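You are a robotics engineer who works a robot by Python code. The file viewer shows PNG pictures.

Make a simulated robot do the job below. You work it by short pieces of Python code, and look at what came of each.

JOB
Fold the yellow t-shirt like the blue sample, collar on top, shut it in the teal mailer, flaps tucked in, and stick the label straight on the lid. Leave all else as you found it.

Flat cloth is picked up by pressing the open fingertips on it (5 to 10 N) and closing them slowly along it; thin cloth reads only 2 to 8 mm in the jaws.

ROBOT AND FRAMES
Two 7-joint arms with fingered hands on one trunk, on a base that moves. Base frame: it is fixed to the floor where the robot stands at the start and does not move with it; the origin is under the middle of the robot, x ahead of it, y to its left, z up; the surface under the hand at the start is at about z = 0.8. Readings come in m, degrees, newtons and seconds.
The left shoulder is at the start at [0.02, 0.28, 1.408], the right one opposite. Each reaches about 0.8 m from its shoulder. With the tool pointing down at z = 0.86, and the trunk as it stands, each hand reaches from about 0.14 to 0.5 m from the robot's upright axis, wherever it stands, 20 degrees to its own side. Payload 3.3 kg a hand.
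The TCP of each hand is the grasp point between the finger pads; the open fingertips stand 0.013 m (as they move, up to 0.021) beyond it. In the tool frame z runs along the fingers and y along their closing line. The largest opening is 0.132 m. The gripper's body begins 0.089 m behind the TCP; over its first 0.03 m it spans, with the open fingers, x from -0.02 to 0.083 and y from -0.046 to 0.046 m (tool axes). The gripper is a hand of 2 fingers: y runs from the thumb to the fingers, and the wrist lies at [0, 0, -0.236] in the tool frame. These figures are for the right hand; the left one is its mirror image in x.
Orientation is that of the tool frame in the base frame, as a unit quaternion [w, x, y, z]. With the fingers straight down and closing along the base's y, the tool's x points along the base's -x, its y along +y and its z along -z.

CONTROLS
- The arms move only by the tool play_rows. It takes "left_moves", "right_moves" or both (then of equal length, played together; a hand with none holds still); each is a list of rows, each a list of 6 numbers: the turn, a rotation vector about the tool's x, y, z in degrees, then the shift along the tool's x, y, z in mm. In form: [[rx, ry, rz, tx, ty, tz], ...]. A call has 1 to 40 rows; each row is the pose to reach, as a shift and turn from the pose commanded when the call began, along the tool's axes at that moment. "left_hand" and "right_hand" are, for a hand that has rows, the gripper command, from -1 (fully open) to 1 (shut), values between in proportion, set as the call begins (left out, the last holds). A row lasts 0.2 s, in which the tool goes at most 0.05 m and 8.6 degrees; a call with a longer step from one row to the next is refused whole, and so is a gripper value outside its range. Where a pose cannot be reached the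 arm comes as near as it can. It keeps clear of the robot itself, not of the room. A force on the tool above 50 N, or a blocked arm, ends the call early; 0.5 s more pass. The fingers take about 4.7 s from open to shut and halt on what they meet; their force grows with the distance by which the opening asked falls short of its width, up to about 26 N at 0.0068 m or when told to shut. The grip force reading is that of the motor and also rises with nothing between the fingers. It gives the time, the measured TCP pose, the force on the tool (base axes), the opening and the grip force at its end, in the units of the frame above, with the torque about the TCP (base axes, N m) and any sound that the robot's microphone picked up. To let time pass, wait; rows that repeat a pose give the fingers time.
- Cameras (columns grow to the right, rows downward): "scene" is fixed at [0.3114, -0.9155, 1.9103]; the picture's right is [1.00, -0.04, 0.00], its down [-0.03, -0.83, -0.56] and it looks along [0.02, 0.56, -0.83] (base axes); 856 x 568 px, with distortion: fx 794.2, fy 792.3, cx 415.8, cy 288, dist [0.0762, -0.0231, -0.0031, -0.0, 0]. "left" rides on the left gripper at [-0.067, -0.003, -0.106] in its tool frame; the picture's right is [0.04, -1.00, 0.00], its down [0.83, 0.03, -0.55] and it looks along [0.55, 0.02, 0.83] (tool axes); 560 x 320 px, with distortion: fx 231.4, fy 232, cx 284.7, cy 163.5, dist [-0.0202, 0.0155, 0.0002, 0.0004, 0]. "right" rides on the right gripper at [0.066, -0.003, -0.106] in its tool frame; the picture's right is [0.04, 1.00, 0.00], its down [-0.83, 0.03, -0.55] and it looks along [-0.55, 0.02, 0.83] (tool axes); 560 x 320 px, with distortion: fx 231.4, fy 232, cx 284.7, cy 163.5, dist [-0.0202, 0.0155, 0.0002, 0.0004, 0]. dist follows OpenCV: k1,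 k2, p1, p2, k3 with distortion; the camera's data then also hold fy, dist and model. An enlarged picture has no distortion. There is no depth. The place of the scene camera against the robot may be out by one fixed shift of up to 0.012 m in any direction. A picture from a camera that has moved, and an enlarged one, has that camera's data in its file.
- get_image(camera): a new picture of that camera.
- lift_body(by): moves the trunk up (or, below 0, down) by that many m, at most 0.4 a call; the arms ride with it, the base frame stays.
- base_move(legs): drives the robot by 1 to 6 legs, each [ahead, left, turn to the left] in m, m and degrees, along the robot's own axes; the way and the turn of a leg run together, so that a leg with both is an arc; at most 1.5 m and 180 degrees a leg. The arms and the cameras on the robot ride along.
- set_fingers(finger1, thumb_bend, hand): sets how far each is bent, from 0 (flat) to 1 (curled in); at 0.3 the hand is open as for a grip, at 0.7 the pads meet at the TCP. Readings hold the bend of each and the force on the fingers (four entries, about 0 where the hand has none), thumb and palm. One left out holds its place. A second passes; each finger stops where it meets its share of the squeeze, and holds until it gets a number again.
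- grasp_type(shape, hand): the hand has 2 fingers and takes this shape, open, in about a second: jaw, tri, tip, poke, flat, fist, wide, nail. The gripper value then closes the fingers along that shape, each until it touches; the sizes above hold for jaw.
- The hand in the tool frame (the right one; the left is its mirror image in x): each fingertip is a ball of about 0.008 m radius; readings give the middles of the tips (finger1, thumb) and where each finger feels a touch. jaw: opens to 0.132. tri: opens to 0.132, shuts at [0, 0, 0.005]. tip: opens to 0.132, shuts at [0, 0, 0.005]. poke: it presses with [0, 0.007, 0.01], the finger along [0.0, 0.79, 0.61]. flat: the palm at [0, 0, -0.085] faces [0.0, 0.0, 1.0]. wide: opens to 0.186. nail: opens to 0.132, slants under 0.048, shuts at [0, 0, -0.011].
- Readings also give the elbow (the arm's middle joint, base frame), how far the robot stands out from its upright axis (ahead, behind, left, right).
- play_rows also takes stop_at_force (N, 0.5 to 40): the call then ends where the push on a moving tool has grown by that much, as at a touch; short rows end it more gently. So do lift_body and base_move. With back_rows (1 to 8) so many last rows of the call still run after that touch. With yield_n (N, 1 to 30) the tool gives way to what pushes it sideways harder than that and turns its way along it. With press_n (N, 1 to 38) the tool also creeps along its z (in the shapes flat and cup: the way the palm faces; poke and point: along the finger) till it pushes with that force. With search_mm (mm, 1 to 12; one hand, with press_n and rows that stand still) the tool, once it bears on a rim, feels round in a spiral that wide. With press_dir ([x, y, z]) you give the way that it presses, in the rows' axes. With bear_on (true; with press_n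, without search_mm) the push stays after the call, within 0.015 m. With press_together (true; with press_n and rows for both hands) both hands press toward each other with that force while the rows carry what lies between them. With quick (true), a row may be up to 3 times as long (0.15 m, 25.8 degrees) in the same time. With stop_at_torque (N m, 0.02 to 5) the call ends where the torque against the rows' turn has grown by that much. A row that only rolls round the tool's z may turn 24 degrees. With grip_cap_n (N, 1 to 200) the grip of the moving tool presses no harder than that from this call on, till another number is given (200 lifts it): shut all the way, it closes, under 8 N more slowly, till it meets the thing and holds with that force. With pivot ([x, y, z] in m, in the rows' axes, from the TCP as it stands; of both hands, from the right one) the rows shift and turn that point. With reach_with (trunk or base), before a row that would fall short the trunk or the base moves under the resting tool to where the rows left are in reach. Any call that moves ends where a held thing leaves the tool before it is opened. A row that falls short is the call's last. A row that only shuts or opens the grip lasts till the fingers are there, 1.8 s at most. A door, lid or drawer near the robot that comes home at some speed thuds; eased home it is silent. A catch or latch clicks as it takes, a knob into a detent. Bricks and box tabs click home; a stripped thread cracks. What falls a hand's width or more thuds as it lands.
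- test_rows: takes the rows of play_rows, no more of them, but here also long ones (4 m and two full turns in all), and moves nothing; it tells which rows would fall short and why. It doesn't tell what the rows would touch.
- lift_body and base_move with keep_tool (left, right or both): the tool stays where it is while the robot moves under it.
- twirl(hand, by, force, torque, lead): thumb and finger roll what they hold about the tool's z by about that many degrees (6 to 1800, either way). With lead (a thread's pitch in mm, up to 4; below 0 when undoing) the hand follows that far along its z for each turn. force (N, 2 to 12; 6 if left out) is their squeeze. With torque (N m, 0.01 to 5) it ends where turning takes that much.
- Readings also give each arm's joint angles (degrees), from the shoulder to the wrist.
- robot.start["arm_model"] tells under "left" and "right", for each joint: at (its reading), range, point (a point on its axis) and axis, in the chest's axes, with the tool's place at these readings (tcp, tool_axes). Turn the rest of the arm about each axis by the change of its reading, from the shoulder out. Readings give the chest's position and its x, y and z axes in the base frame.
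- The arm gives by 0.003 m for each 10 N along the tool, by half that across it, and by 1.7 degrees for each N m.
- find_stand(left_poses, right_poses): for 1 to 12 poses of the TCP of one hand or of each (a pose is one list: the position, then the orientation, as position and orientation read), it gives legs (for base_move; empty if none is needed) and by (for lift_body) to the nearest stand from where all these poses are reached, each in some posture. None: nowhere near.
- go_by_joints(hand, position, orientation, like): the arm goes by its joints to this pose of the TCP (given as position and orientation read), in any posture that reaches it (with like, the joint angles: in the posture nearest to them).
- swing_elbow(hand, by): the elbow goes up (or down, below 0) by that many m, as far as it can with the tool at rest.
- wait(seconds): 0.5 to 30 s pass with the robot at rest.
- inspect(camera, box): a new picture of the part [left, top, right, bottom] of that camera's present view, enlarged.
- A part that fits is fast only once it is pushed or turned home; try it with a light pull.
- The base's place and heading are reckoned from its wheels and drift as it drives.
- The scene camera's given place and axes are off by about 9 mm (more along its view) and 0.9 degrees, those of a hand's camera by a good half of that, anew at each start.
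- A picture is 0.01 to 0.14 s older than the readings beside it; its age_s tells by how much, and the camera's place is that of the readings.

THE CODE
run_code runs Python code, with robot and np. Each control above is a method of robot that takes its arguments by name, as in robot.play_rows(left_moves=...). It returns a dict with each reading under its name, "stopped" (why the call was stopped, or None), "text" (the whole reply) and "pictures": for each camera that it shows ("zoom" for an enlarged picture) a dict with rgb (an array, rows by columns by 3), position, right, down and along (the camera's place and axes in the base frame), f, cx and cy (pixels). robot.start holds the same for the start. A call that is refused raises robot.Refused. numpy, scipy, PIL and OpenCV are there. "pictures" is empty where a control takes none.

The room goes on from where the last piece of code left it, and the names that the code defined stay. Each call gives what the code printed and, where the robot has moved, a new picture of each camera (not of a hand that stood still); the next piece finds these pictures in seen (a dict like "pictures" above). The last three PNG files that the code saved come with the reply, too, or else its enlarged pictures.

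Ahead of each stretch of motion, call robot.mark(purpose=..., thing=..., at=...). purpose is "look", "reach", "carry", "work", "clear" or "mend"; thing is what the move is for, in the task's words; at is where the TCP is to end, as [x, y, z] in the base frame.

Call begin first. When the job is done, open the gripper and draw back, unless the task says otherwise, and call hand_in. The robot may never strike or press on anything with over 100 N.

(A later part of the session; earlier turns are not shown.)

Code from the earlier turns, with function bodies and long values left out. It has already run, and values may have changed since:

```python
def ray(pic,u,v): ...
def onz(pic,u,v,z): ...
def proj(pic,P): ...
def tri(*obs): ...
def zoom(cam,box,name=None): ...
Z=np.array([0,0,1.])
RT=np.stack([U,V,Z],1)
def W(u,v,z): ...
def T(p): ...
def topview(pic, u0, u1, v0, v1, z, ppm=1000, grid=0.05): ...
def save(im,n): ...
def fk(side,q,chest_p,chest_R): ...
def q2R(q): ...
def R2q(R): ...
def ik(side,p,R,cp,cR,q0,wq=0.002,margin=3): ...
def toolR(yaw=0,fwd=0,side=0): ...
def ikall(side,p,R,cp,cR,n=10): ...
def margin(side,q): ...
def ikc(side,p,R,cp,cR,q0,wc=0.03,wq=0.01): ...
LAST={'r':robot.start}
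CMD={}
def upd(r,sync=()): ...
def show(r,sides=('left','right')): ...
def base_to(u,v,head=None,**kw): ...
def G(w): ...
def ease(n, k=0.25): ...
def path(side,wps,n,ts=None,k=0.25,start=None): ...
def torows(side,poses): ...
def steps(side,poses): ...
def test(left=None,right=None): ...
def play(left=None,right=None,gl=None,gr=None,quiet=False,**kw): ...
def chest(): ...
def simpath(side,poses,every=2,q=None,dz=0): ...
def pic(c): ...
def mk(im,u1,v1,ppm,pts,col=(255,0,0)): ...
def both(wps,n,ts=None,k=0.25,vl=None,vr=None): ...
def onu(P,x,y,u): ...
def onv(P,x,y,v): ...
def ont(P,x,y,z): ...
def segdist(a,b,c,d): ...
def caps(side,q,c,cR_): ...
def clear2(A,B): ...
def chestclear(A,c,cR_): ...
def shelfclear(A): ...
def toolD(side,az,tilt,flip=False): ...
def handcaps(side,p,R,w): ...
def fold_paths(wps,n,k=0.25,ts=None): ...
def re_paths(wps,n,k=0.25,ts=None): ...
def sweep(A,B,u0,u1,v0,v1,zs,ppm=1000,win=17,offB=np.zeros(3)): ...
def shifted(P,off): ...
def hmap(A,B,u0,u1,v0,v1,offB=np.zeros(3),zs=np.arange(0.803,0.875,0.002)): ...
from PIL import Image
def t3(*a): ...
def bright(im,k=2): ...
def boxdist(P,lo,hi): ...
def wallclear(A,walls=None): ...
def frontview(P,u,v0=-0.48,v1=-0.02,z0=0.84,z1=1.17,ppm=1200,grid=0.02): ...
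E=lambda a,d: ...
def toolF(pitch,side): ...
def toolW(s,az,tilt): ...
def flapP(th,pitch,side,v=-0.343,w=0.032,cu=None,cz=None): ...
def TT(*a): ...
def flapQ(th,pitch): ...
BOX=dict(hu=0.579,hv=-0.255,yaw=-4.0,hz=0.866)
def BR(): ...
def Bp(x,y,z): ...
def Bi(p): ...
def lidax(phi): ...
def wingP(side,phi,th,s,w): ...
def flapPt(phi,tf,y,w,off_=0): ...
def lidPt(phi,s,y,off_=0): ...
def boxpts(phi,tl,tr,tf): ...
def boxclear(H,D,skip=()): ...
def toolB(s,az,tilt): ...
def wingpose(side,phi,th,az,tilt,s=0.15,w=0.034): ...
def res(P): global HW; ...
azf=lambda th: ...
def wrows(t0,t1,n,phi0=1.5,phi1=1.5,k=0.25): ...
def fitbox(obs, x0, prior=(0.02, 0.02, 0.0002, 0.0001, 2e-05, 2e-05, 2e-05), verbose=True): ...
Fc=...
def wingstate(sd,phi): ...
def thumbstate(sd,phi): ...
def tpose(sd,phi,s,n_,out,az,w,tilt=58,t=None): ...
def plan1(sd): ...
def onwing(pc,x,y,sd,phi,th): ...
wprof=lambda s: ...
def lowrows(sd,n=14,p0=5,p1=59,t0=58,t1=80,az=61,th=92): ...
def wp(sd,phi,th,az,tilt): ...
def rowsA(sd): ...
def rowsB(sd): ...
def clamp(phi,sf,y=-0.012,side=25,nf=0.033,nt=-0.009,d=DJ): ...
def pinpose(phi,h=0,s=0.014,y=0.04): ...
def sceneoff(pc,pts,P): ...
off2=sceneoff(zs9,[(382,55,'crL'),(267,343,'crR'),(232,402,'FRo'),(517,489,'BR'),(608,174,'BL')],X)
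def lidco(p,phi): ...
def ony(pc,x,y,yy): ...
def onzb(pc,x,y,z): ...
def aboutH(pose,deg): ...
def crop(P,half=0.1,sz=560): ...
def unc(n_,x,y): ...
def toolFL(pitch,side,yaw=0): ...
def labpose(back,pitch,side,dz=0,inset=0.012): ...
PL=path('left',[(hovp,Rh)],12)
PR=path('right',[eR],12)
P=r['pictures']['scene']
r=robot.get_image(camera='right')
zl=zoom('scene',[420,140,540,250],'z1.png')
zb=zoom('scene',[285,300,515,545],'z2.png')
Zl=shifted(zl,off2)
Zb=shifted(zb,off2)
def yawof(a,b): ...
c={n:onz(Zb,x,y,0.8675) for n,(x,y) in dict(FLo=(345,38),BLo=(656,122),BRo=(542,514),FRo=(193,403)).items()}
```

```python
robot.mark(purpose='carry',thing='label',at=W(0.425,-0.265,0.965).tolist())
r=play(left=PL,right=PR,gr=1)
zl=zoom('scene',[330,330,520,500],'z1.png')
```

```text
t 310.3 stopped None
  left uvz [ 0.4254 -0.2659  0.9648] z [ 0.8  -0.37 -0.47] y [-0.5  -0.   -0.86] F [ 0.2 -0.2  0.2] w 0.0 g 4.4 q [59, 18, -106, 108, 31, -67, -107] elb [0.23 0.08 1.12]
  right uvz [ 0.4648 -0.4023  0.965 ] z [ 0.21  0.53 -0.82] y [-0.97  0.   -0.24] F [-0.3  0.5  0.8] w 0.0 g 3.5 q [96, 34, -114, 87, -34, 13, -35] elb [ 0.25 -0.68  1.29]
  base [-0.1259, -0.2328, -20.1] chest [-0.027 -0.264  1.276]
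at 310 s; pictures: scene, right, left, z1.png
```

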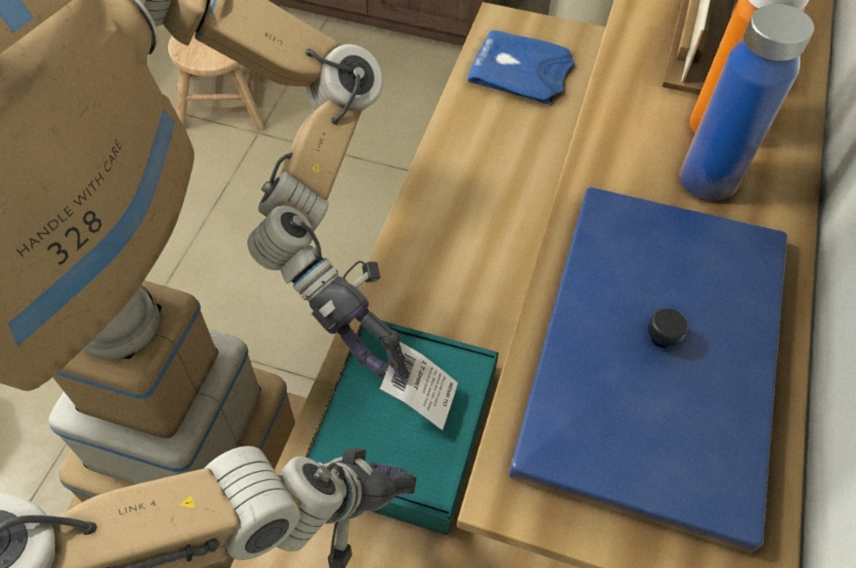

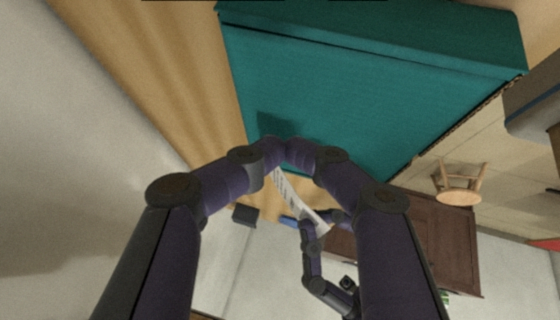

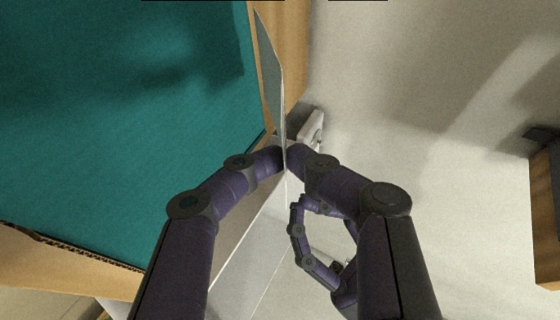

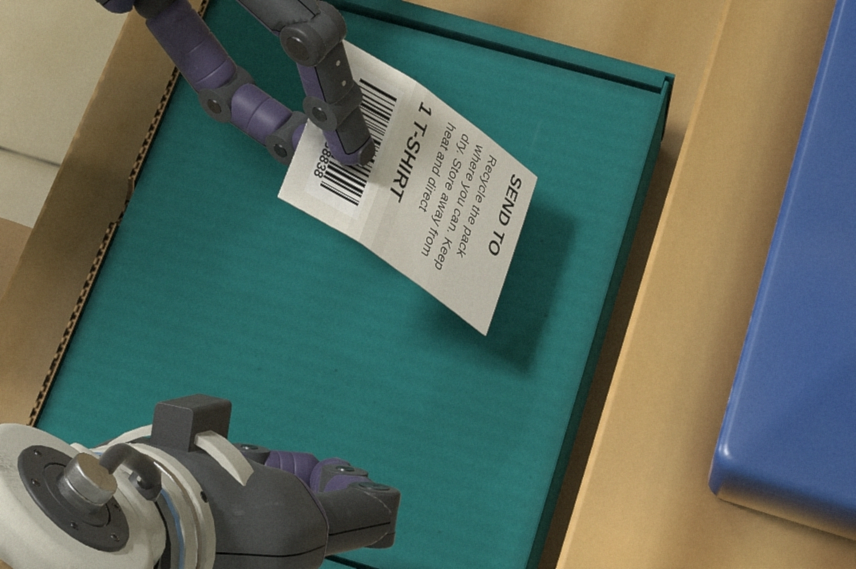

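```python
PLf=robot.get_image(camera='left')['pictures']['left'];PRt=robot.get_image(camera='right')['pictures']['right']
zr=zoom('right',[200,0,540,220]);Image.fromarray(bright(zr['rgb'],1.5)).save('a.png')
zr2=zoom('right',[230,130,370,250]);Image.fromarray(bright(zr2['rgb'],1.3)).save('b.png')
zlf=zoom('left',[170,0,400,230]);Image.fromarray(bright(zlf['rgb'],1.3)).save('c.png')
print(zr['rgb'].shape)
```

```text
(318, 560, 3)
at 310 s; pictures: a.png, b.png, c.png
```

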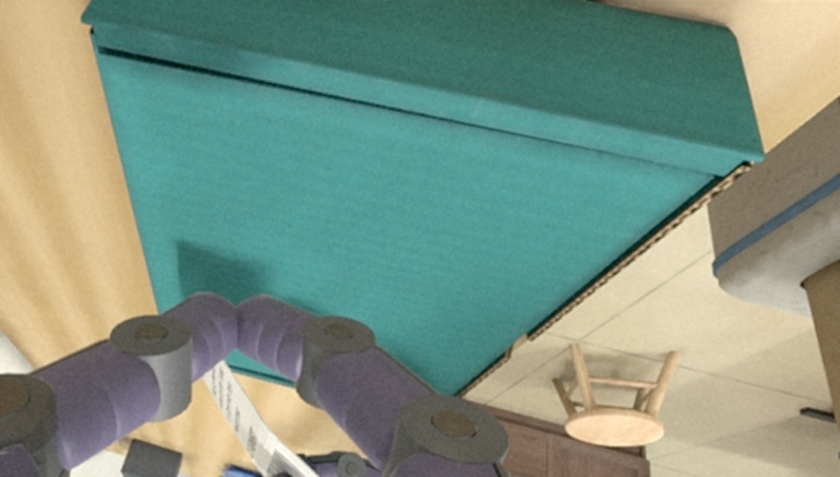

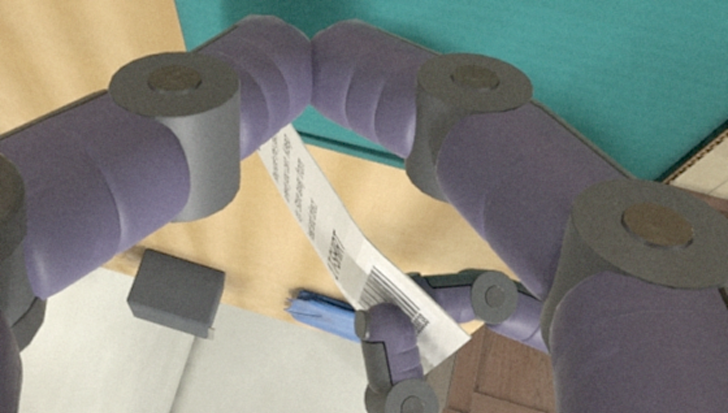

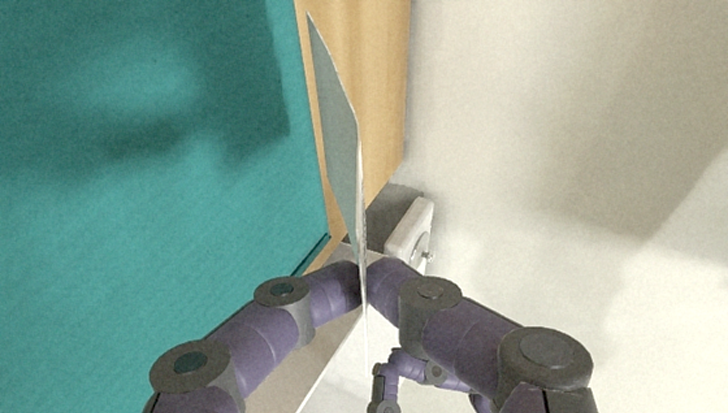

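```python
for n,(x,y) in dict(BRo=(82,20),FRo=(764,157)).items(): print(n,T(onz(zr,x/1.5,y/1.5,0.8675)).round(4))
print('FR bottom',T(onz(zr,735/1.5,30/1.5,0.80)).round(4))
print('left cam BRo',T(onz(zlf,333/1.3,236/1.3,0.8675)).round(4), 'hinge',T(onz(zlf,294/1.3,0,0.8675)).round(4),T(onz(zlf,310/1.3,110/1.3,0.8675)).round(4))
Zl=shifted(zl,off2)
print('farL',TT((Zl,537,176),(zlf,307/1.3,12/1.3)))
print('farR',TT((Zl,486,335),(zlf,349/1.3,243/1.3)))
print('nearR',TT((Zl,278,196),(zr2,471/1.3,338/1.3)))
for z in (0.895,0.90,0.905):
    a=onz(Zl,486,335,z);b=onz(Zl,537,176,z);print(z,T(a).round(4),T(b).round(4),yawof(a,b))
for z in (0.968,0.975):
    a=onz(Zl,278,196,z);b=onz(Zl,346,42,z);print(z,T(a).round(4),T(b).round(4),yawof(a,b))
for z in (0.95,0.956):
    a=onz(Zl,362,243,z);b=onz(Zl,421,85,z);print(z,T(a).round(4),T(b).round(4),yawof(a,b))
print('tcp proj',proj(Zl,LAST['r']['left_position']))
p,R=CMD['left'];print('thumb tip',proj(Zl,p+R@np.array([0,-0.008,0.005])), T(p+R@np.array([0,-0.008,0.005])))
```

```text
BRo [ 0.5449 -0.4081  0.8675]
FRo [ 0.3315 -0.4102  0.8675]
FR bottom [ 0.3274 -0.4069  0.8   ]
left cam BRo [ 0.5395 -0.4033  0.8675] hinge [ 0.5352 -0.243   0.8675] [ 0.5347 -0.2961  0.8675]
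farL (array([ 0.5025, -0.2255,  0.903 ]), [0.006, 0.006])
farR (array([ 0.4952, -0.3165,  0.9245]), [0.0168, 0.0168])
nearR (array([ 0.4164, -0.2963,  0.9726]), [0.0015, 0.0015])
0.895 [ 0.5058 -0.2936  0.895 ] [ 0.505 -0.216  0.895] (np.float64(90.58140355422584), np.float64(0.07761747130273915))
0.9 [ 0.5063 -0.2957  0.9   ] [ 0.5055 -0.2185  0.9   ] (np.float64(90.58140355422587), np.float64(0.07723952082613916))
0.905 [ 0.5068 -0.2979  0.905 ] [ 0.5061 -0.2211  0.905 ] (np.float64(90.58140355422589), np.float64(0.07686157034953914))
0.968 [ 0.4169 -0.294   0.968 ] [ 0.4199 -0.2183  0.968 ] (np.float64(87.75407535930013), np.float64(0.07574578273775785))
0.975 [ 0.4184 -0.2972  0.975 ] [ 0.4213 -0.2221  0.975 ] (np.float64(87.75407535930019), np.float64(0.07518989156939092))
0.95 [ 0.4524 -0.2949  0.95  ] [ 0.4527 -0.2183  0.95  ] (np.float64(89.78218551895098), np.float64(0.07654288781222161))
0.956 [ 0.4534 -0.2976  0.956 ] [ 0.4537 -0.2215  0.956 ] (np.float64(89.782185518951), np.float64(0.0760703136558758))
tcp proj [[321.154  146.2523]]
thumb tip [[337.9917 147.7534]] [ 0.433  -0.2668  0.9696]
at 310 s; pictures: none, as the robot has not moved
```

```python
print(T(onz(Zl,348,150,0.9696)).round(4))
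pl=W(0.402,-0.277,0.897);Rl=toolFL(49,22,0.6)
A=handcaps('left',pl,Rl,0.0)
print('left low',min((min(a[2],b[2])-r_,k) for k,(a,b,r_) in A.items()))
c,Rc=chest();q0=np.array(LAST['r']['right_joint angles'],float)
for pit,sd,az in [(14,25,0),(8,30,0),(4,30,0),(0,30,0),(10,30,25),(10,30,-25),(10,25,45),(10,25,-45)]:
    Rr=toolF(pit,sd)@E('z',az)
    pr=W(0.484,-0.277,0.878)
    B=handcaps('right',pr,Rr,0)
    q,e,a=ikc('right',pr,Rr,c,Rc,q0)
    print(pit,sd,az,'clear',clear2(A,B),'ik',np.round(q).astype(int),round(e,4),round(a,1))
    print('    ',{k:(T(B[k][1]).round(3).tolist()) for k in('f1','f2','t1','t2','cam')})
print([j['range'] for j in robot.start['arm_model']['right']['joints']] if 'joints' in robot.start['arm_model']['right'] else robot.start['arm_model']['right'].keys())
```

```text
[ 0.4372 -0.2665  0.9696]
left low (np.float64(0.8703031700799719), 'f3')
14 25 0 clear (np.float64(-0.0009123448632921555), 't1', 'f3') ik [  84    3 -117   58  -34    9  -30] 0.0 0.0
     {'f1': [0.454, -0.282, 0.882], 'f2': [0.424, -0.295, 0.902], 't1': [0.509, -0.282, 0.895], 't2': [0.525, -0.295, 0.928], 'cam': [0.467, -0.387, 0.946]}
8 30 0 clear (np.float64(0.004210453111081576), 't1', 'f3') ik [  83    2 -119   49  -32   23  -31] 0.0 0.0
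     {'f1': [0.455, -0.283, 0.884], 'f2': [0.427, -0.298, 0.907], 't1': [0.51, -0.283, 0.892], 't2': [0.53, -0.298, 0.921], 'cam': [0.476, -0.393, 0.938]}
4 30 0 clear (np.float64(0.00619949667705357), 't1', 'f3') ik [  82   -2 -123   40  -32   33  -28] 0.0 0.0
     {'f1': [0.455, -0.283, 0.886], 'f2': [0.43, -0.298, 0.911], 't1': [0.511, -0.283, 0.89], 't2': [0.533, -0.298, 0.918], 'cam': [0.48, -0.393, 0.938]}
0 30 0 clear (np.float64(0.00838211227597317), 't1', 'f3') ik [  81   -8 -131   28  -28   45  -24] 0.0 0.0
     {'f1': [0.456, -0.283, 0.888], 'f2': [0.432, -0.298, 0.914], 't1': [0.512, -0.283, 0.888], 't2': [0.536, -0.298, 0.914], 'cam': [0.484, -0.393, 0.938]}
10 30 25 clear (np.float64(-0.003636931012762454), 't1', 'f3') ik [  80    4 -110   51  -37   16  -12] 0.0 0.0
     {'f1': [0.456, -0.273, 0.89], 'f2': [0.429, -0.279, 0.916], 't1': [0.508, -0.293, 0.887], 't2': [0.526, -0.317, 0.911], 'cam': [0.444, -0.387, 0.935]}
10 30 -25 clear (np.float64(0.022635317767903562), 't1', 'f3') ik [  84    3 -123   54  -27   20  -52] 0.0 0.0
     {'f1': [0.458, -0.293, 0.878], 'f2': [0.433, -0.317, 0.895], 't1': [0.506, -0.273, 0.898], 't2': [0.522, -0.279, 0.933], 'cam': [0.502, -0.387, 0.946]}
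10 25 45 clear (np.float64(0.004723629896524811), 't2', 'f3') ik [  80    1 -107   47  -45   12    5] 0.0 0.0
     {'f1': [0.461, -0.264, 0.894], 'f2': [0.438, -0.261, 0.924], 't1': [0.503, -0.3, 0.884], 't2': [0.516, -0.328, 0.907], 'cam': [0.422, -0.368, 0.947]}
10 25 -45 clear (np.float64(0.03756815915262657), 't1', 'f2') ik [  86   -1 -124   52  -31   19  -69] 0.0 0.0
     {'f1': [0.464, -0.3, 0.877], 'f2': [0.444, -0.328, 0.894], 't1': [0.5, -0.264, 0.9], 't2': [0.511, -0.261, 0.937], 'cam': [0.519, -0.368, 0.964]}
dict_keys(['at', 'range', 'point', 'axis', 'slides', 'tcp', 'tool_axes'])
at 310 s; pictures: none, as the robot has not moved
```

```python
RR_=toolF(5,26)@E('z',-12)
pl=W(0.4045,-0.278,0.897);Rl=toolFL(49,22,0.8)
print(clear2(handcaps('left',pl,Rl,0),handcaps('right',W(0.483,-0.275,0.877),RR_,0)),clear2(handcaps('left',pl,Rl,0.016),handcaps('right',W(0.483,-0.275,0.877),RR_,0)))
n=11
PL=path('left',[(W(0.4195,-0.2775,0.938),toolFL(60,22,0.8)),(W(0.413,-0.278,0.917),toolFL(55,22,0.8)),(pl,Rl)],n,ts=[1,1.8,2.7])
PR=path('right',[(W(0.481,-0.352,0.915),RR_)],n)
test(PL,PR)
print(min(clear2(handcaps('left',a,Ra,0),handcaps('right',b,Rb,0)) for (a,Ra),(b,Rb) in zip(PL,PR)))
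PR2=path('right',[(W(0.483,-0.29,0.903),RR_),(W(0.483,-0.275,0.877),RR_)],5,start=PR[-1])
test(right=PR+PR2)
simpath('right',PR+PR2,4);simpath('left',PL,4)
```

```text
(np.float64(0.0069498829754811985), 't1', 'f3') (np.float64(0.003880943126168308), 't1', 'f3')
L steps (np.float64(0.009), np.float64(2.0))
R steps (np.float64(0.0079), np.float64(1.4))
every row is in reach
left fingertips at the last pose, as now bent (base frame): [[0.281, -0.404, 0.891], [0.289, -0.407, 0.901]]
right fingertips at the last pose, as now bent (base frame): [[0.32, -0.497, 0.91], [0.333, -0.499, 0.913]]
(np.float64(0.07411164735291685), 't1', 'f2')
R steps (np.float64(0.0245), np.float64(1.4))
every row is in reach
right fingertips at the last pose, as now bent (base frame): [[0.349, -0.425, 0.872], [0.362, -0.428, 0.875]]
   3 [ 0.47  -0.384  0.948] [  94   27 -116   79  -35   17  -37] err 0.000 0.0 elb [ 0.26 -0.65  1.28] j5 [ 0.4  -0.53  1.21]
   7 [ 0.477 -0.363  0.926] [  93   17 -119   67  -37   22  -40] err 0.000 0.0 elb [ 0.28 -0.6   1.27] j5 [ 0.42 -0.49  1.2 ]
   11 [ 0.482 -0.336  0.914] [  91   10 -121   58  -37   26  -41] err 0.000 0.0 elb [ 0.28 -0.56  1.26] j5 [ 0.43 -0.45  1.19]
   15 [ 0.483 -0.275  0.877] [  83   -5 -123   40  -36   30  -41] err 0.000 0.0 elb [ 0.27 -0.49  1.23] j5 [ 0.43 -0.39  1.15]
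   3 [ 0.42  -0.277  0.941] [  58   13 -111  102   36  -65 -106] err 0.000 0.0 elb [0.23 0.06 1.11] j5 [ 0.22 -0.12  1.04]
   7 [ 0.41  -0.278  0.91 ] [  50   15  -98  101   19  -63 -101] err 0.000 0.0 elb [0.21 0.07 1.09] j5 [ 0.22 -0.12  1.04]
   10 [ 0.405 -0.278  0.897] [ 46  16 -91 100   9 -63 -98] err 0.000 0.0 elb [0.19 0.07 1.07] j5 [ 0.23 -0.12  1.04]
at 310 s; pictures: scene
```

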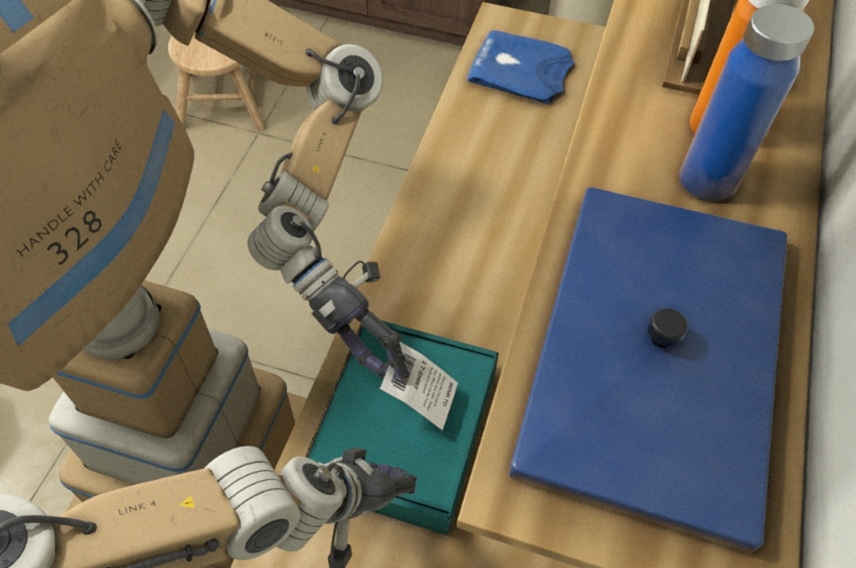

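```python
RR_=toolF(5,26)@E('z',-15)
PR=path('right',[(W(0.481,-0.352,0.915),RR_)],n)
robot.mark(purpose='carry',thing='label',at=pl.tolist())
r=play(left=PL,right=PR)
zl=zoom('scene',[330,330,520,500],'z1.png')
zr=zoom('right',[150,0,490,220]);Image.fromarray(bright(zr['rgb'],1.5)).save('a.png')
```

```text
t 313.6 stopped None
  left uvz [ 0.4043 -0.2788  0.8967] z [ 0.71 -0.36 -0.61] y [-0.66 -0.01 -0.75] F [ 0.3  0.1 -0.1] w 0.0 g 4.6 q [46, 16, -92, 101, 10, -63, -98] elb [0.19 0.07 1.08]
  right uvz [ 0.4811 -0.3546  0.9155] z [ 0.08  0.44 -0.89] y [-0.95 -0.23 -0.2 ] F [-0.2  0.5  0.7] w 0.0008 g 3.1 q [92, 13, -120, 62, -37, 25, -44] elb [ 0.28 -0.58  1.27]
  base [-0.1259, -0.2327, -20.1] chest [-0.027 -0.263  1.276]
at 314 s; pictures: scene, right, left, z1.png, a.png
```

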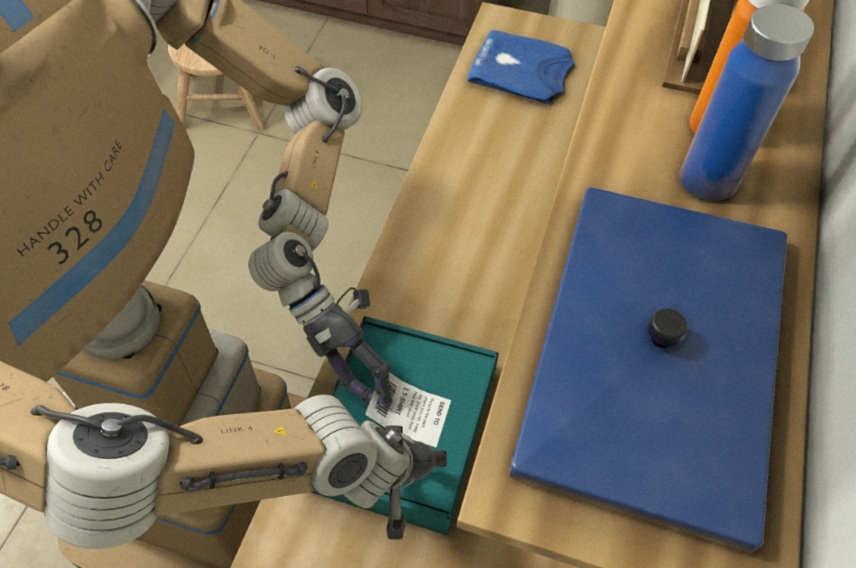

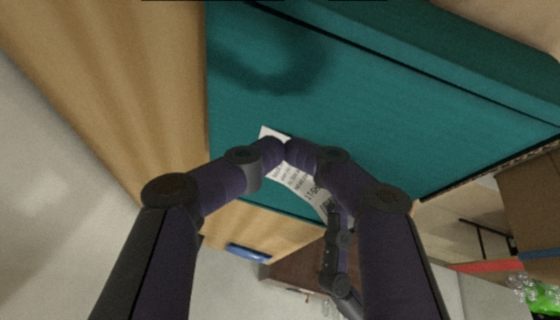

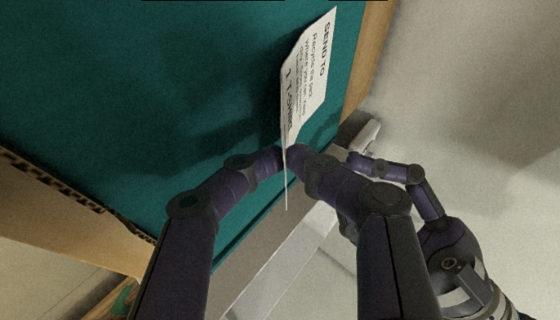

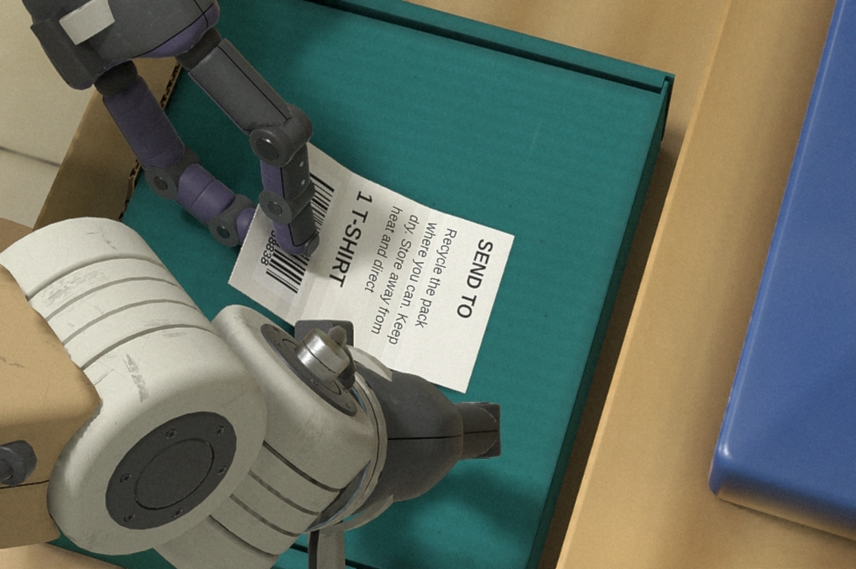

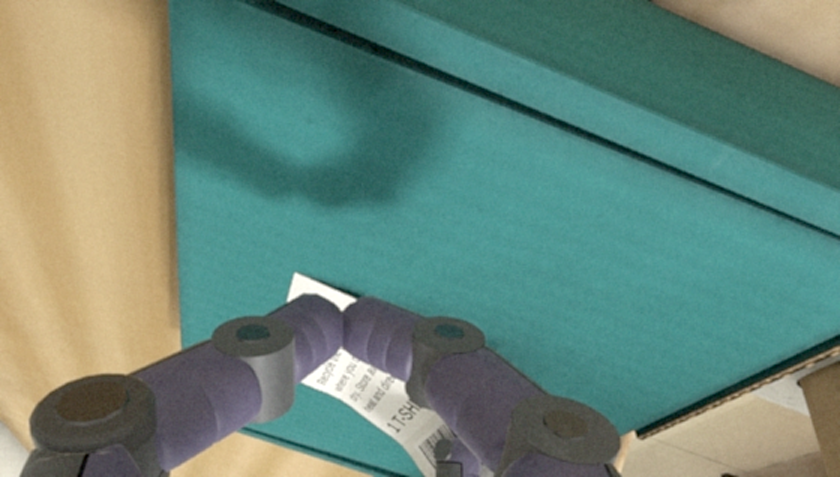

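```python
Zl=shifted(zl,off2)
a=onz(Zl,467,393,0.8665);b=onz(Zl,514,236,0.8665);print(T(a).round(4),T(b).round(4),yawof(a,b))
print('box BLo',T(onz(Zl,674,74,0.8675)).round(4))
print('right cam farR',T(onz(zr,296/1.5,272/1.5,0.8665)).round(4),'hinge',T(onz(zr,167/1.5,5/1.5,0.8675)).round(4),T(onz(zr,181/1.5,335/1.5,0.8675)).round(4))
Lp=robot.get_image(camera='left')['pictures']['left']
print('left cam farL',T(onz(Lp,336,6,0.8665)).round(4),'farR',T(onz(Lp,324,108,0.8665)).round(4),'hinge',T(onz(Lp,366,2,0.8675)).round(4),T(onz(Lp,343,110,0.8675)).round(4))
```

```text
[ 0.5029 -0.3089  0.8665] [ 0.5008 -0.2327  0.8665] (np.float64(91.63934952344862), np.float64(0.07622309523942539))
box BLo [ 0.5466 -0.1328  0.8675]
right cam farR [ 0.5    -0.3148  0.8665] hinge [ 0.5451 -0.39    0.8675] [ 0.5432 -0.2431  0.8675]
left cam farL [ 0.489  -0.2392  0.8665] farR [ 0.4922 -0.3215  0.8665] hinge [ 0.5288 -0.2484  0.8675] [ 0.5323 -0.3513  0.8675]
at 314 s; pictures: none, as the robot has not moved
```

```python
tp=W(0.486,-0.2735,0.884)
robot.mark(purpose='work',thing='label',at=W(0.486,-0.275,0.879).tolist())
PR=path('right',[(W(0.485,-0.293,0.902),RR_),(tp,RR_)],6)
print(min(clear2(handcaps('left',*CMD['left'],0),handcaps('right',b,Rb,0)) for (b,Rb) in PR))
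r=play(right=PR)
dn=(RR_.T@(-Z)).tolist()
r=play(right=[CMD['right']]*4,press_n=7,press_dir=dn,bear_on=True)
print(r['text'][:900])
zl=zoom('scene',[330,330,520,500],'z1.png')
```

```text
(np.float64(0.010843869562713158), 't1', 'f3')
t 315.9 stopped None
  right uvz [ 0.4861 -0.2762  0.8846] z [ 0.08  0.44 -0.89] y [-0.95 -0.23 -0.2 ] F [-0.2  0.6  0.6] w 0.0 g 2.9 q [85, -4, -122, 43, -36, 29, -42] elb [ 0.27 -0.5   1.23]
  base [-0.1259, -0.2327, -20.1] chest [-0.027 -0.262  1.276]
  resync right 0.0052 0.3
t 317.0 stopped None
  right uvz [ 0.4855 -0.276   0.8795] z [ 0.08  0.44 -0.89] y [-0.95 -0.23 -0.2 ] F [-1.7  0.2  6.3] w 0.0004 g 2.5 q [84, -4, -123, 41, -35, 29, -43] elb [ 0.27 -0.5   1.23]
  base [-0.1259, -0.2327, -20.1] chest [-0.028 -0.263  1.276]
t: 317.0
left_position: [0.2816, -0.4022, 0.8965]
left_orientation: [0.093, -0.451, 0.775, -0.432]
left_force: [0.7, -0.2, -0.1]
left_mean force: [0.48, -0.45, -0.03]
left_ft_torque: [0.07, 0.02, 0.03]
left_width: 0.0
left_grasp_force: 4.7
left_shape: jaw
left_bend: [0.72, 0.69]
left_finger forces: [3.4, 0.0, 0.0, 0.0, 2.9, 0.1]
left_fingertips: [[0.0004, 0.0038, 0.0038], [0.0001, -0.0089, 0.0045]]
left_touch: [[0.0, -0.002, 0.0038], [0.0001, -0.0018, 0.0047]]
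left_joint angles: [46.4, 16.0, -91.6, 100.7, 9.3, -63.2, -97.7]
left_elbow: [0.205, -0.001, 1.076]
right_position: [0.3586, -0.4281, 0.8795]
right_orientation: [0.221, -0.661, 0.714, 0.065]
right_force: [-1.5, 0.8, 6.3]
right_mean force: [-0.71, 0.58, 3.41]
right_still pressing with: 7
right_ft_torque: [-0.13, 0.07, -0.03]
right_width: 0.0004
right_grasp_force: 2.5
right_shape: jaw
right_bend: [0.71, 0.7]
right_finger forces: [8.3
at 317 s; pictures: scene, right, z1.png
```

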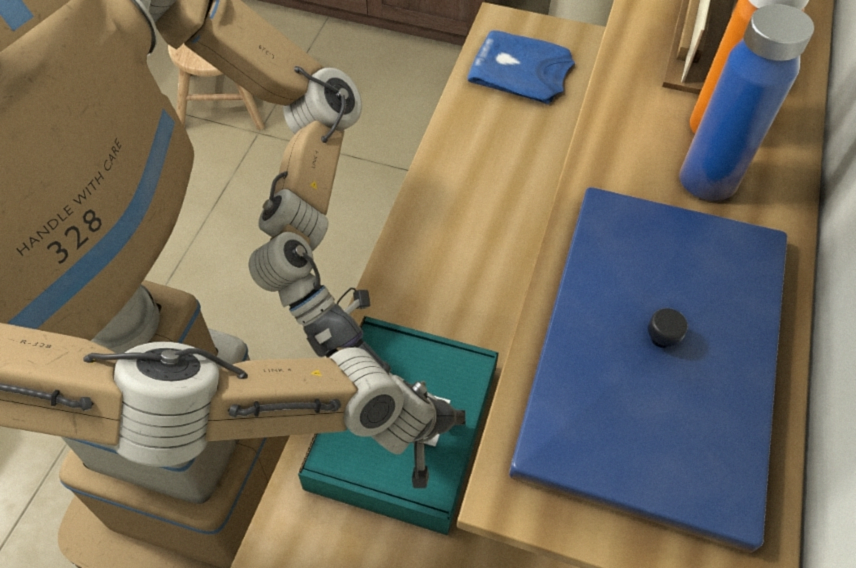

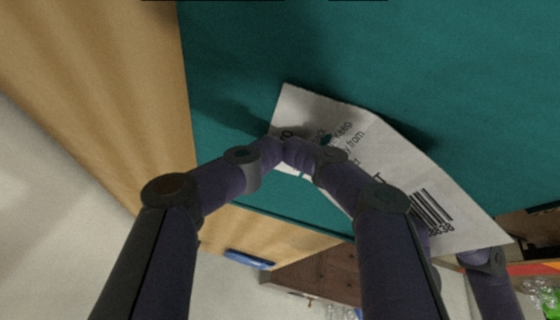

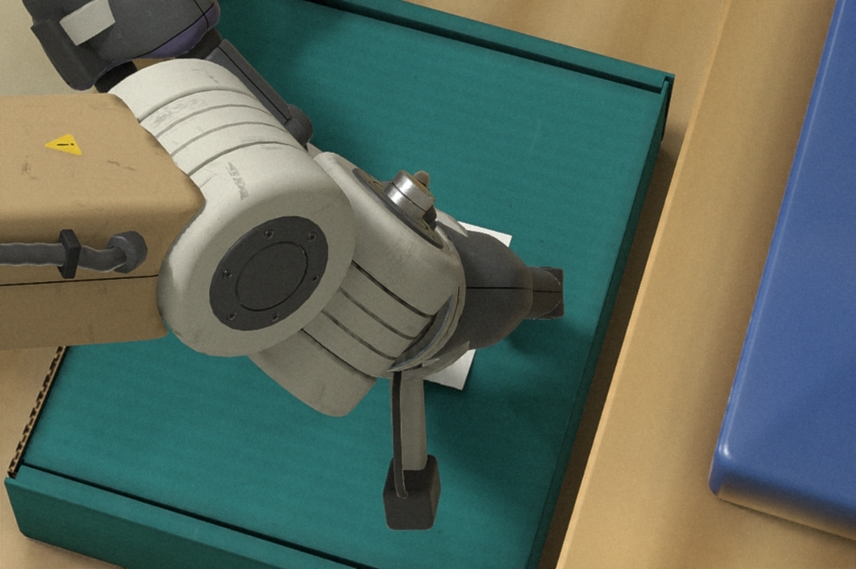

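```python
RLs=toolFL(14,22,0.8)
pS=W(0.392,-0.192,0.886)
PLa=[CMD['left']]+path('left',[(W(0.370,-0.277,0.898),toolFL(48,22,0.8)),(W(0.362,-0.245,0.908),toolFL(36,22,0.8)),(W(0.386,-0.198,0.897),toolFL(16,22,0.8)),(pS,RLs)],12,ts=[1.1,2,3.4,3.9])
test(left=PLa);simpath('left',PLa,3)
Bc=handcaps('right',*CMD['right'],0)
for p,R in PLa:
    A=handcaps('left',p,R,0.016);print(T(p).round(3),np.round(clear2(A,Bc)[0],3),np.round(min((min(a[2],b[2])-r_) for k,(a,b,r_) in A.items()),4))
A=handcaps('left',pS,RLs,0.016)
for u in (0.486,0.45,0.42,0.39):
    for v in (-0.25,-0.275,-0.3): print(u,v,clear2(A,handcaps('right',W(u,v,0.879),RR_,0)))
```

```text
L steps (np.float64(0.0176), np.float64(5.7))
every row is in reach
left fingertips at the last pose, as now bent (base frame): [[0.297, -0.318, 0.881], [0.308, -0.322, 0.884]]
   2 [ 0.388 -0.282  0.897] [ 47  15 -94 102  12 -65 -98] err 0.000 0.0 elb [0.19 0.07 1.08] j5 [ 0.21 -0.13  1.04]
   5 [ 0.366 -0.262  0.903] [ 34  18 -73 110  -9 -69 -97] err 0.000 0.0 elb [0.15 0.08 1.04] j5 [ 0.21 -0.11  1.06]
   8 [ 0.372 -0.217  0.904] [ 48  18 -59 104 -74 -51 -41] err 0.000 0.0 elb [0.21 0.09 1.09] j5 [ 0.3  -0.08  1.15]
   11 [ 0.391 -0.193  0.889] [ 69  23 -85  93 -60 -23 -33] err 0.000 0.0 elb [0.25 0.11 1.18] j5 [ 0.34 -0.07  1.16]
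   12 [ 0.392 -0.192  0.886] [ 69  23 -86  92 -59 -22 -34] err 0.000 0.0 elb [0.25 0.11 1.18] j5 [ 0.35 -0.07  1.16]
[ 0.405 -0.278  0.897] 0.008 0.8661
[ 0.399 -0.28   0.897] 0.01 0.8662
[ 0.388 -0.282  0.897] 0.016 0.8665
[ 0.376 -0.281  0.897] 0.027 0.867
[ 0.37  -0.276  0.898] 0.035 0.8683
[ 0.366 -0.262  0.903] 0.045 0.8765
[ 0.362 -0.247  0.908] 0.058 0.8843
[ 0.364 -0.233  0.907] 0.067 0.8859
[ 0.372 -0.217  0.904] 0.076 0.8843
[ 0.381 -0.204  0.9  ] 0.083 0.8814
[ 0.388 -0.196  0.895] 0.085 0.8774
[ 0.391 -0.193  0.889] 0.086 0.8718
[ 0.392 -0.192  0.886] 0.086 0.8686
0.486 -0.25 (np.float64(0.06289357528976153), 't2', 'f2')
0.486 -0.275 (np.float64(0.08546775651241868), 't1', 'f2')
0.486 -0.3 (np.float64(0.10817657579293205), 't1', 'f2')
0.45 -0.25 (np.float64(0.04849221444048958), 't1', 'f1')
0.45 -0.275 (np.float64(0.07078643537927047), 't1', 'f1')
0.45 -0.3 (np.float64(0.09406902655692191), 't1', 'f1')
0.42 -0.25 (np.float64(0.03853303064447255), 't1', 't1')
0.42 -0.275 (np.float64(0.062226673534816375), 't1', 't1')
0.42 -0.3 (np.float64(0.08653064019260154), 't1', 't1')
0.39 -0.25 (np.float64(0.03554822187588615), 't1', 't1')
0.39 -0.275 (np.float64(0.060383303772422396), 't1', 't1')
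0.39 -0.3 (np.float64(0.08523277672328504), 't1', 't1')
at 317 s; pictures: scene
```

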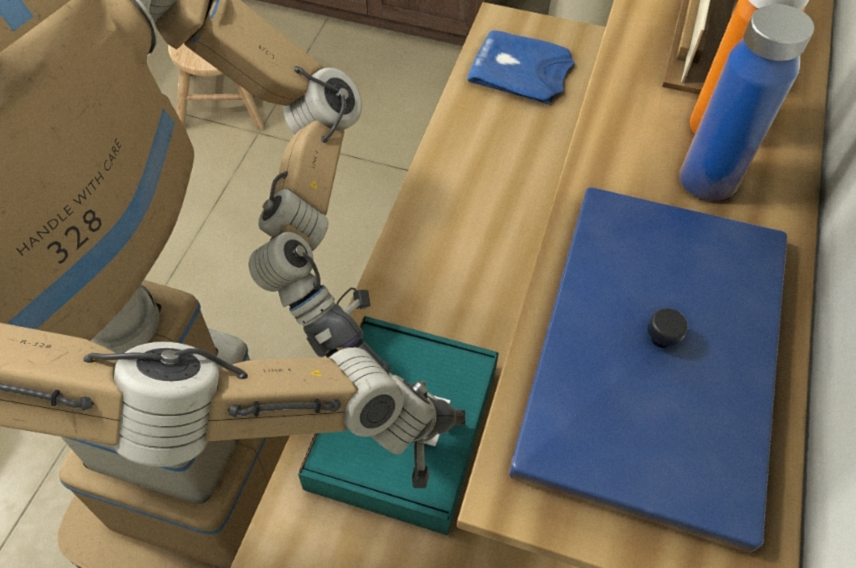

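```python
PLa=[CMD['left']]+path('left',[(W(0.372,-0.275,0.903),toolFL(47,22,0.8)),(W(0.364,-0.245,0.910),toolFL(36,22,0.8)),(W(0.386,-0.198,0.897),toolFL(16,22,0.8)),(pS,RLs)],12,ts=[1.1,2,3.4,3.9])
robot.mark(purpose='clear',thing='label',at=pS.tolist())
r=play(left=PLa,gl=G(0.015),grip_cap_n=200)
print([l for l in r['text'].split('\n') if 'press' in l or 'right_force' in l or 'sound' in l])
zl=zoom('scene',[330,330,520,500],'z1.png')
Image.fromarray(bright(robot.get_image(camera='right')['pictures']['right']['rgb'],1.5)).save('a.png')
```

```text
t 321.3 stopped None
  left uvz [ 0.3922 -0.1927  0.8859] z [ 0.23 -0.37 -0.9 ] y [-0.97 -0.01 -0.24] F [-0.1 -0.4  0. ] w 0.014 g 0.0 q [64, 23, -77, 92, -65, -26, -37] elb [0.24 0.11 1.16]
  base [-0.1259, -0.2327, -20.1] chest [-0.028 -0.262  1.277]
['right_force: [-1.5, 1.1, 6.2]', 'right_still pressing with: 7']
at 321 s; pictures: scene, left, z1.png, a.png
```

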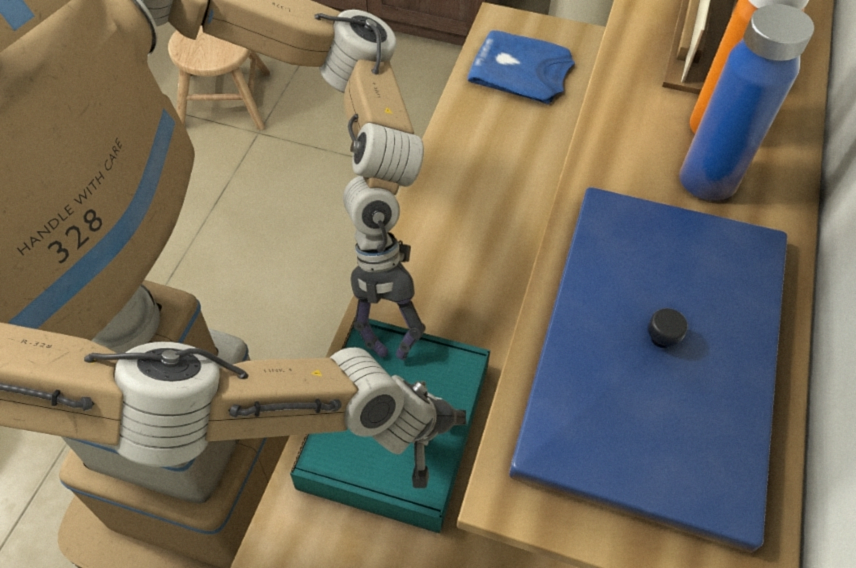

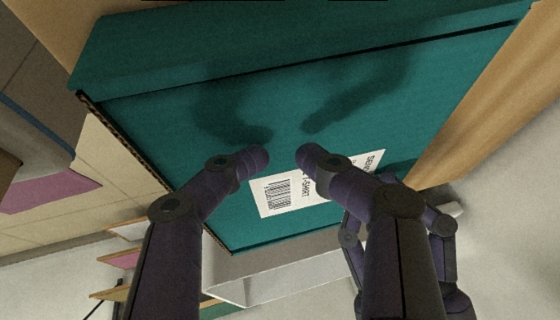

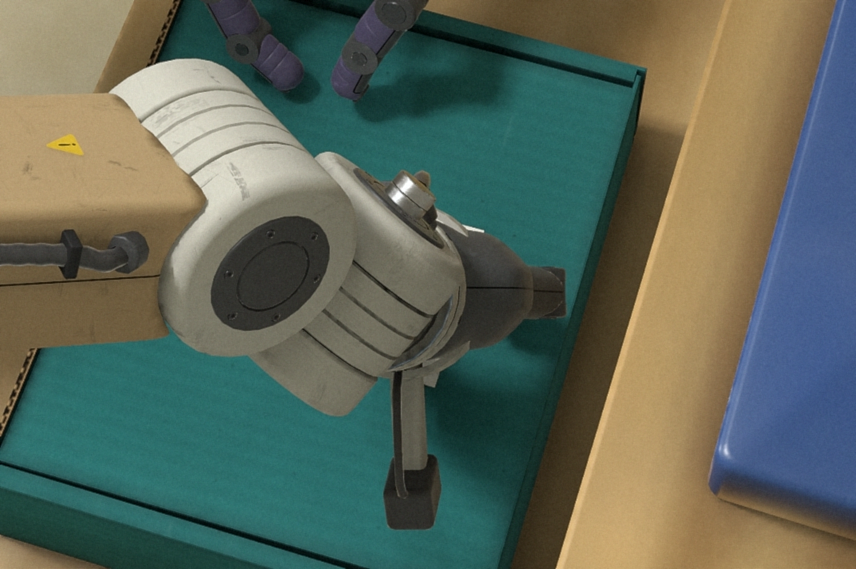

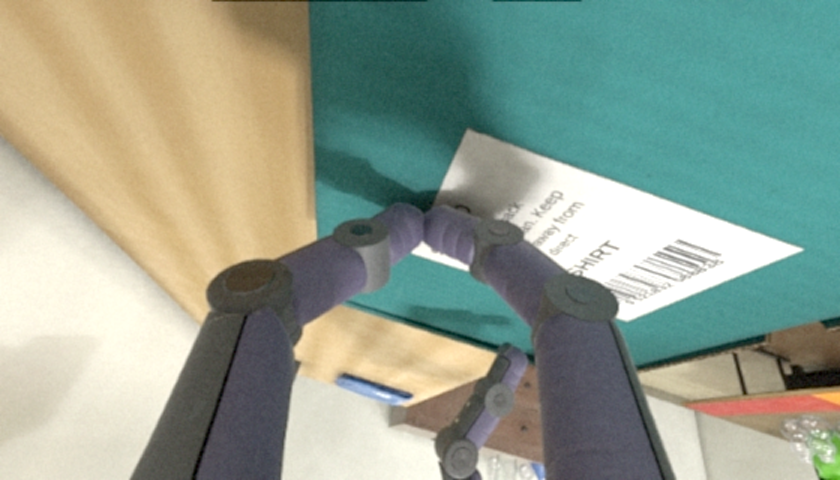

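```python
Rp=robot.get_image(camera='right')['pictures']['right'];Lp=robot.get_image(camera='left')['pictures']['left']
c={n:onz(Rp,x/1.5,y/1.5,z) for n,(x,y,z) in dict(farR=(468,129,0.8655),nearR=(804,250,0.8642),nearL=(626,321,0.8642),h0=(309,2,0.8665),h1=(316,225,0.8665)).items()}
for n in c: print(n,T(c[n]).round(4))
print(yawof(c['nearR'],c['farR']),yawof(c['nearR'],c['nearL']),yawof(c['h0'],c['h1']))
zq=zoom('left',[200,110,440,260],'b.png')
zb=zoom('scene',[275,300,515,545],'z2.png')
Zl=shifted(zl,off2);print('BLo',T(onz(Zl,645,69,0.8675)).round(4))
```

```text
farR [ 0.4876 -0.3151  0.8655]
nearR [ 0.3726 -0.3177  0.8642]
nearL [ 0.3708 -0.24    0.8642]
h0 [ 0.5335 -0.3326  0.8665]
h1 [ 0.5321 -0.2359  0.8665]
(np.float64(1.2776168498667693), np.float64(0.11512303090819281)) (np.float64(91.28856305760544), np.float64(0.07774863159119079)) (np.float64(90.83482865547853), np.float64(0.09667454852323473))
BLo [ 0.5334 -0.1344  0.8675]
at 321 s; pictures: b.png, z2.png
```

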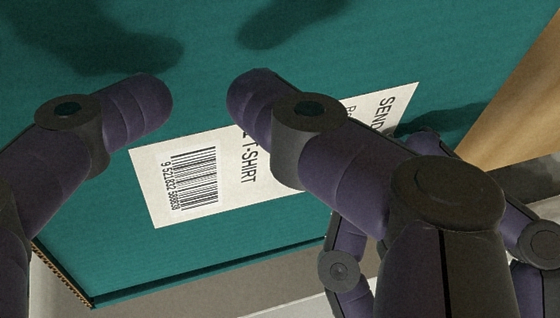

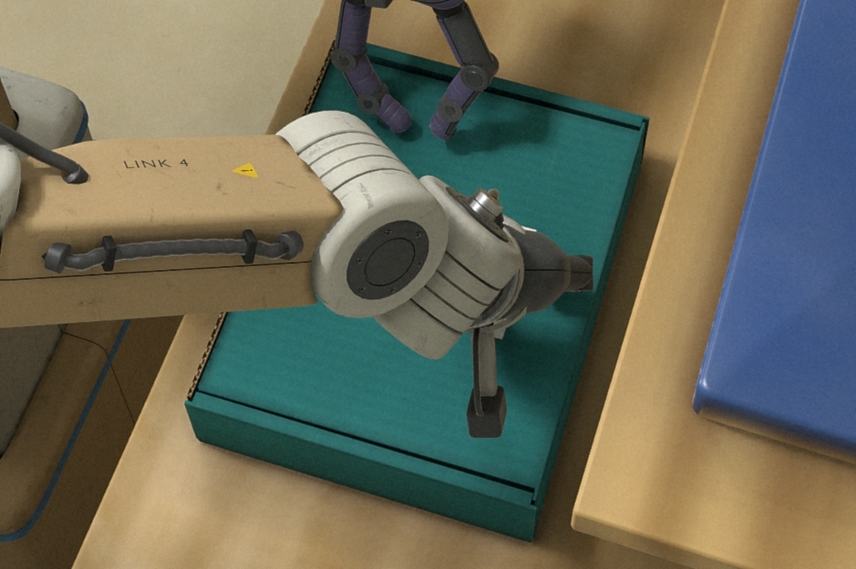

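```python
robot.mark(purpose='work',thing='mailer',at=W(0.392,-0.192,0.879).tolist())
r=play(left=[CMD['left']]*5,press_n=13,press_dir=(CMD['left'][1].T@(-Z)).tolist(),bear_on=True)
print([l for l in r['text'].split('\n') if 'press' in l or '_force' in l or 'sound' in l])
upd(r,('right',))
p0,R0r=CMD['right'];print(T(p0))
pe=W(0.386,-0.2765,T(p0)[2]-0.0015)
robot.mark(purpose='work',thing='label',at=pe.tolist())
PR=path('right',[(pe,R0r)],12)
r=play(right=PR,press_n=6,press_dir=(R0r.T@(-Z)).tolist(),bear_on=True)
print([l for l in r['text'].split('\n') if 'press' in l or '_force' in l or 'sound' in l])
zl=zoom('scene',[330,330,520,500],'z1.png')
```

```text
resync left 0.0085 0.2
t 322.8 stopped None
  left uvz [ 0.3907 -0.1938  0.8778] z [ 0.23 -0.37 -0.9 ] y [-0.97 -0.01 -0.24] F [-3.4 -0.5 13.3] w 0.0156 g 0.0 q [63, 23, -77, 91, -63, -26, -39] elb [0.24 0.11 1.15]
  base [-0.126, -0.2327, -20.1] chest [-0.03  -0.262  1.277]
['left_force: [-3.4, 0.7, 13.3]', 'left_still pressing with: 13', 'left_grasp_force: 0.0', 'right_force: [-1.4, 1.3, 7.5]', 'right_still pressing with: 7', 'right_grasp_force: 3.0']
[ 0.4857 -0.2759  0.8787]
  resync right 0.002 0.1
t 325.7 stopped None
  right uvz [ 0.3865 -0.277   0.8753] z [ 0.09  0.44 -0.89] y [-0.95 -0.23 -0.2 ] F [1.4 0.5 5.4] w 0.0059 g 2.9 q [86, 11, -115, 83, -37, 1, -34] elb [ 0.28 -0.57  1.24]
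  base [-0.1259, -0.2328, -20.1] chest [-0.028 -0.262  1.277]
['left_force: [2.0, 0.0, 12.8]', 'left_still pressing with: 13', 'left_grasp_force: 0.0', 'right_force: [1.5, 0.0, 5.4]', 'right_still pressing with: 6', 'right_grasp_force: 2.9']
at 326 s; pictures: scene, right, left, z1.png
```

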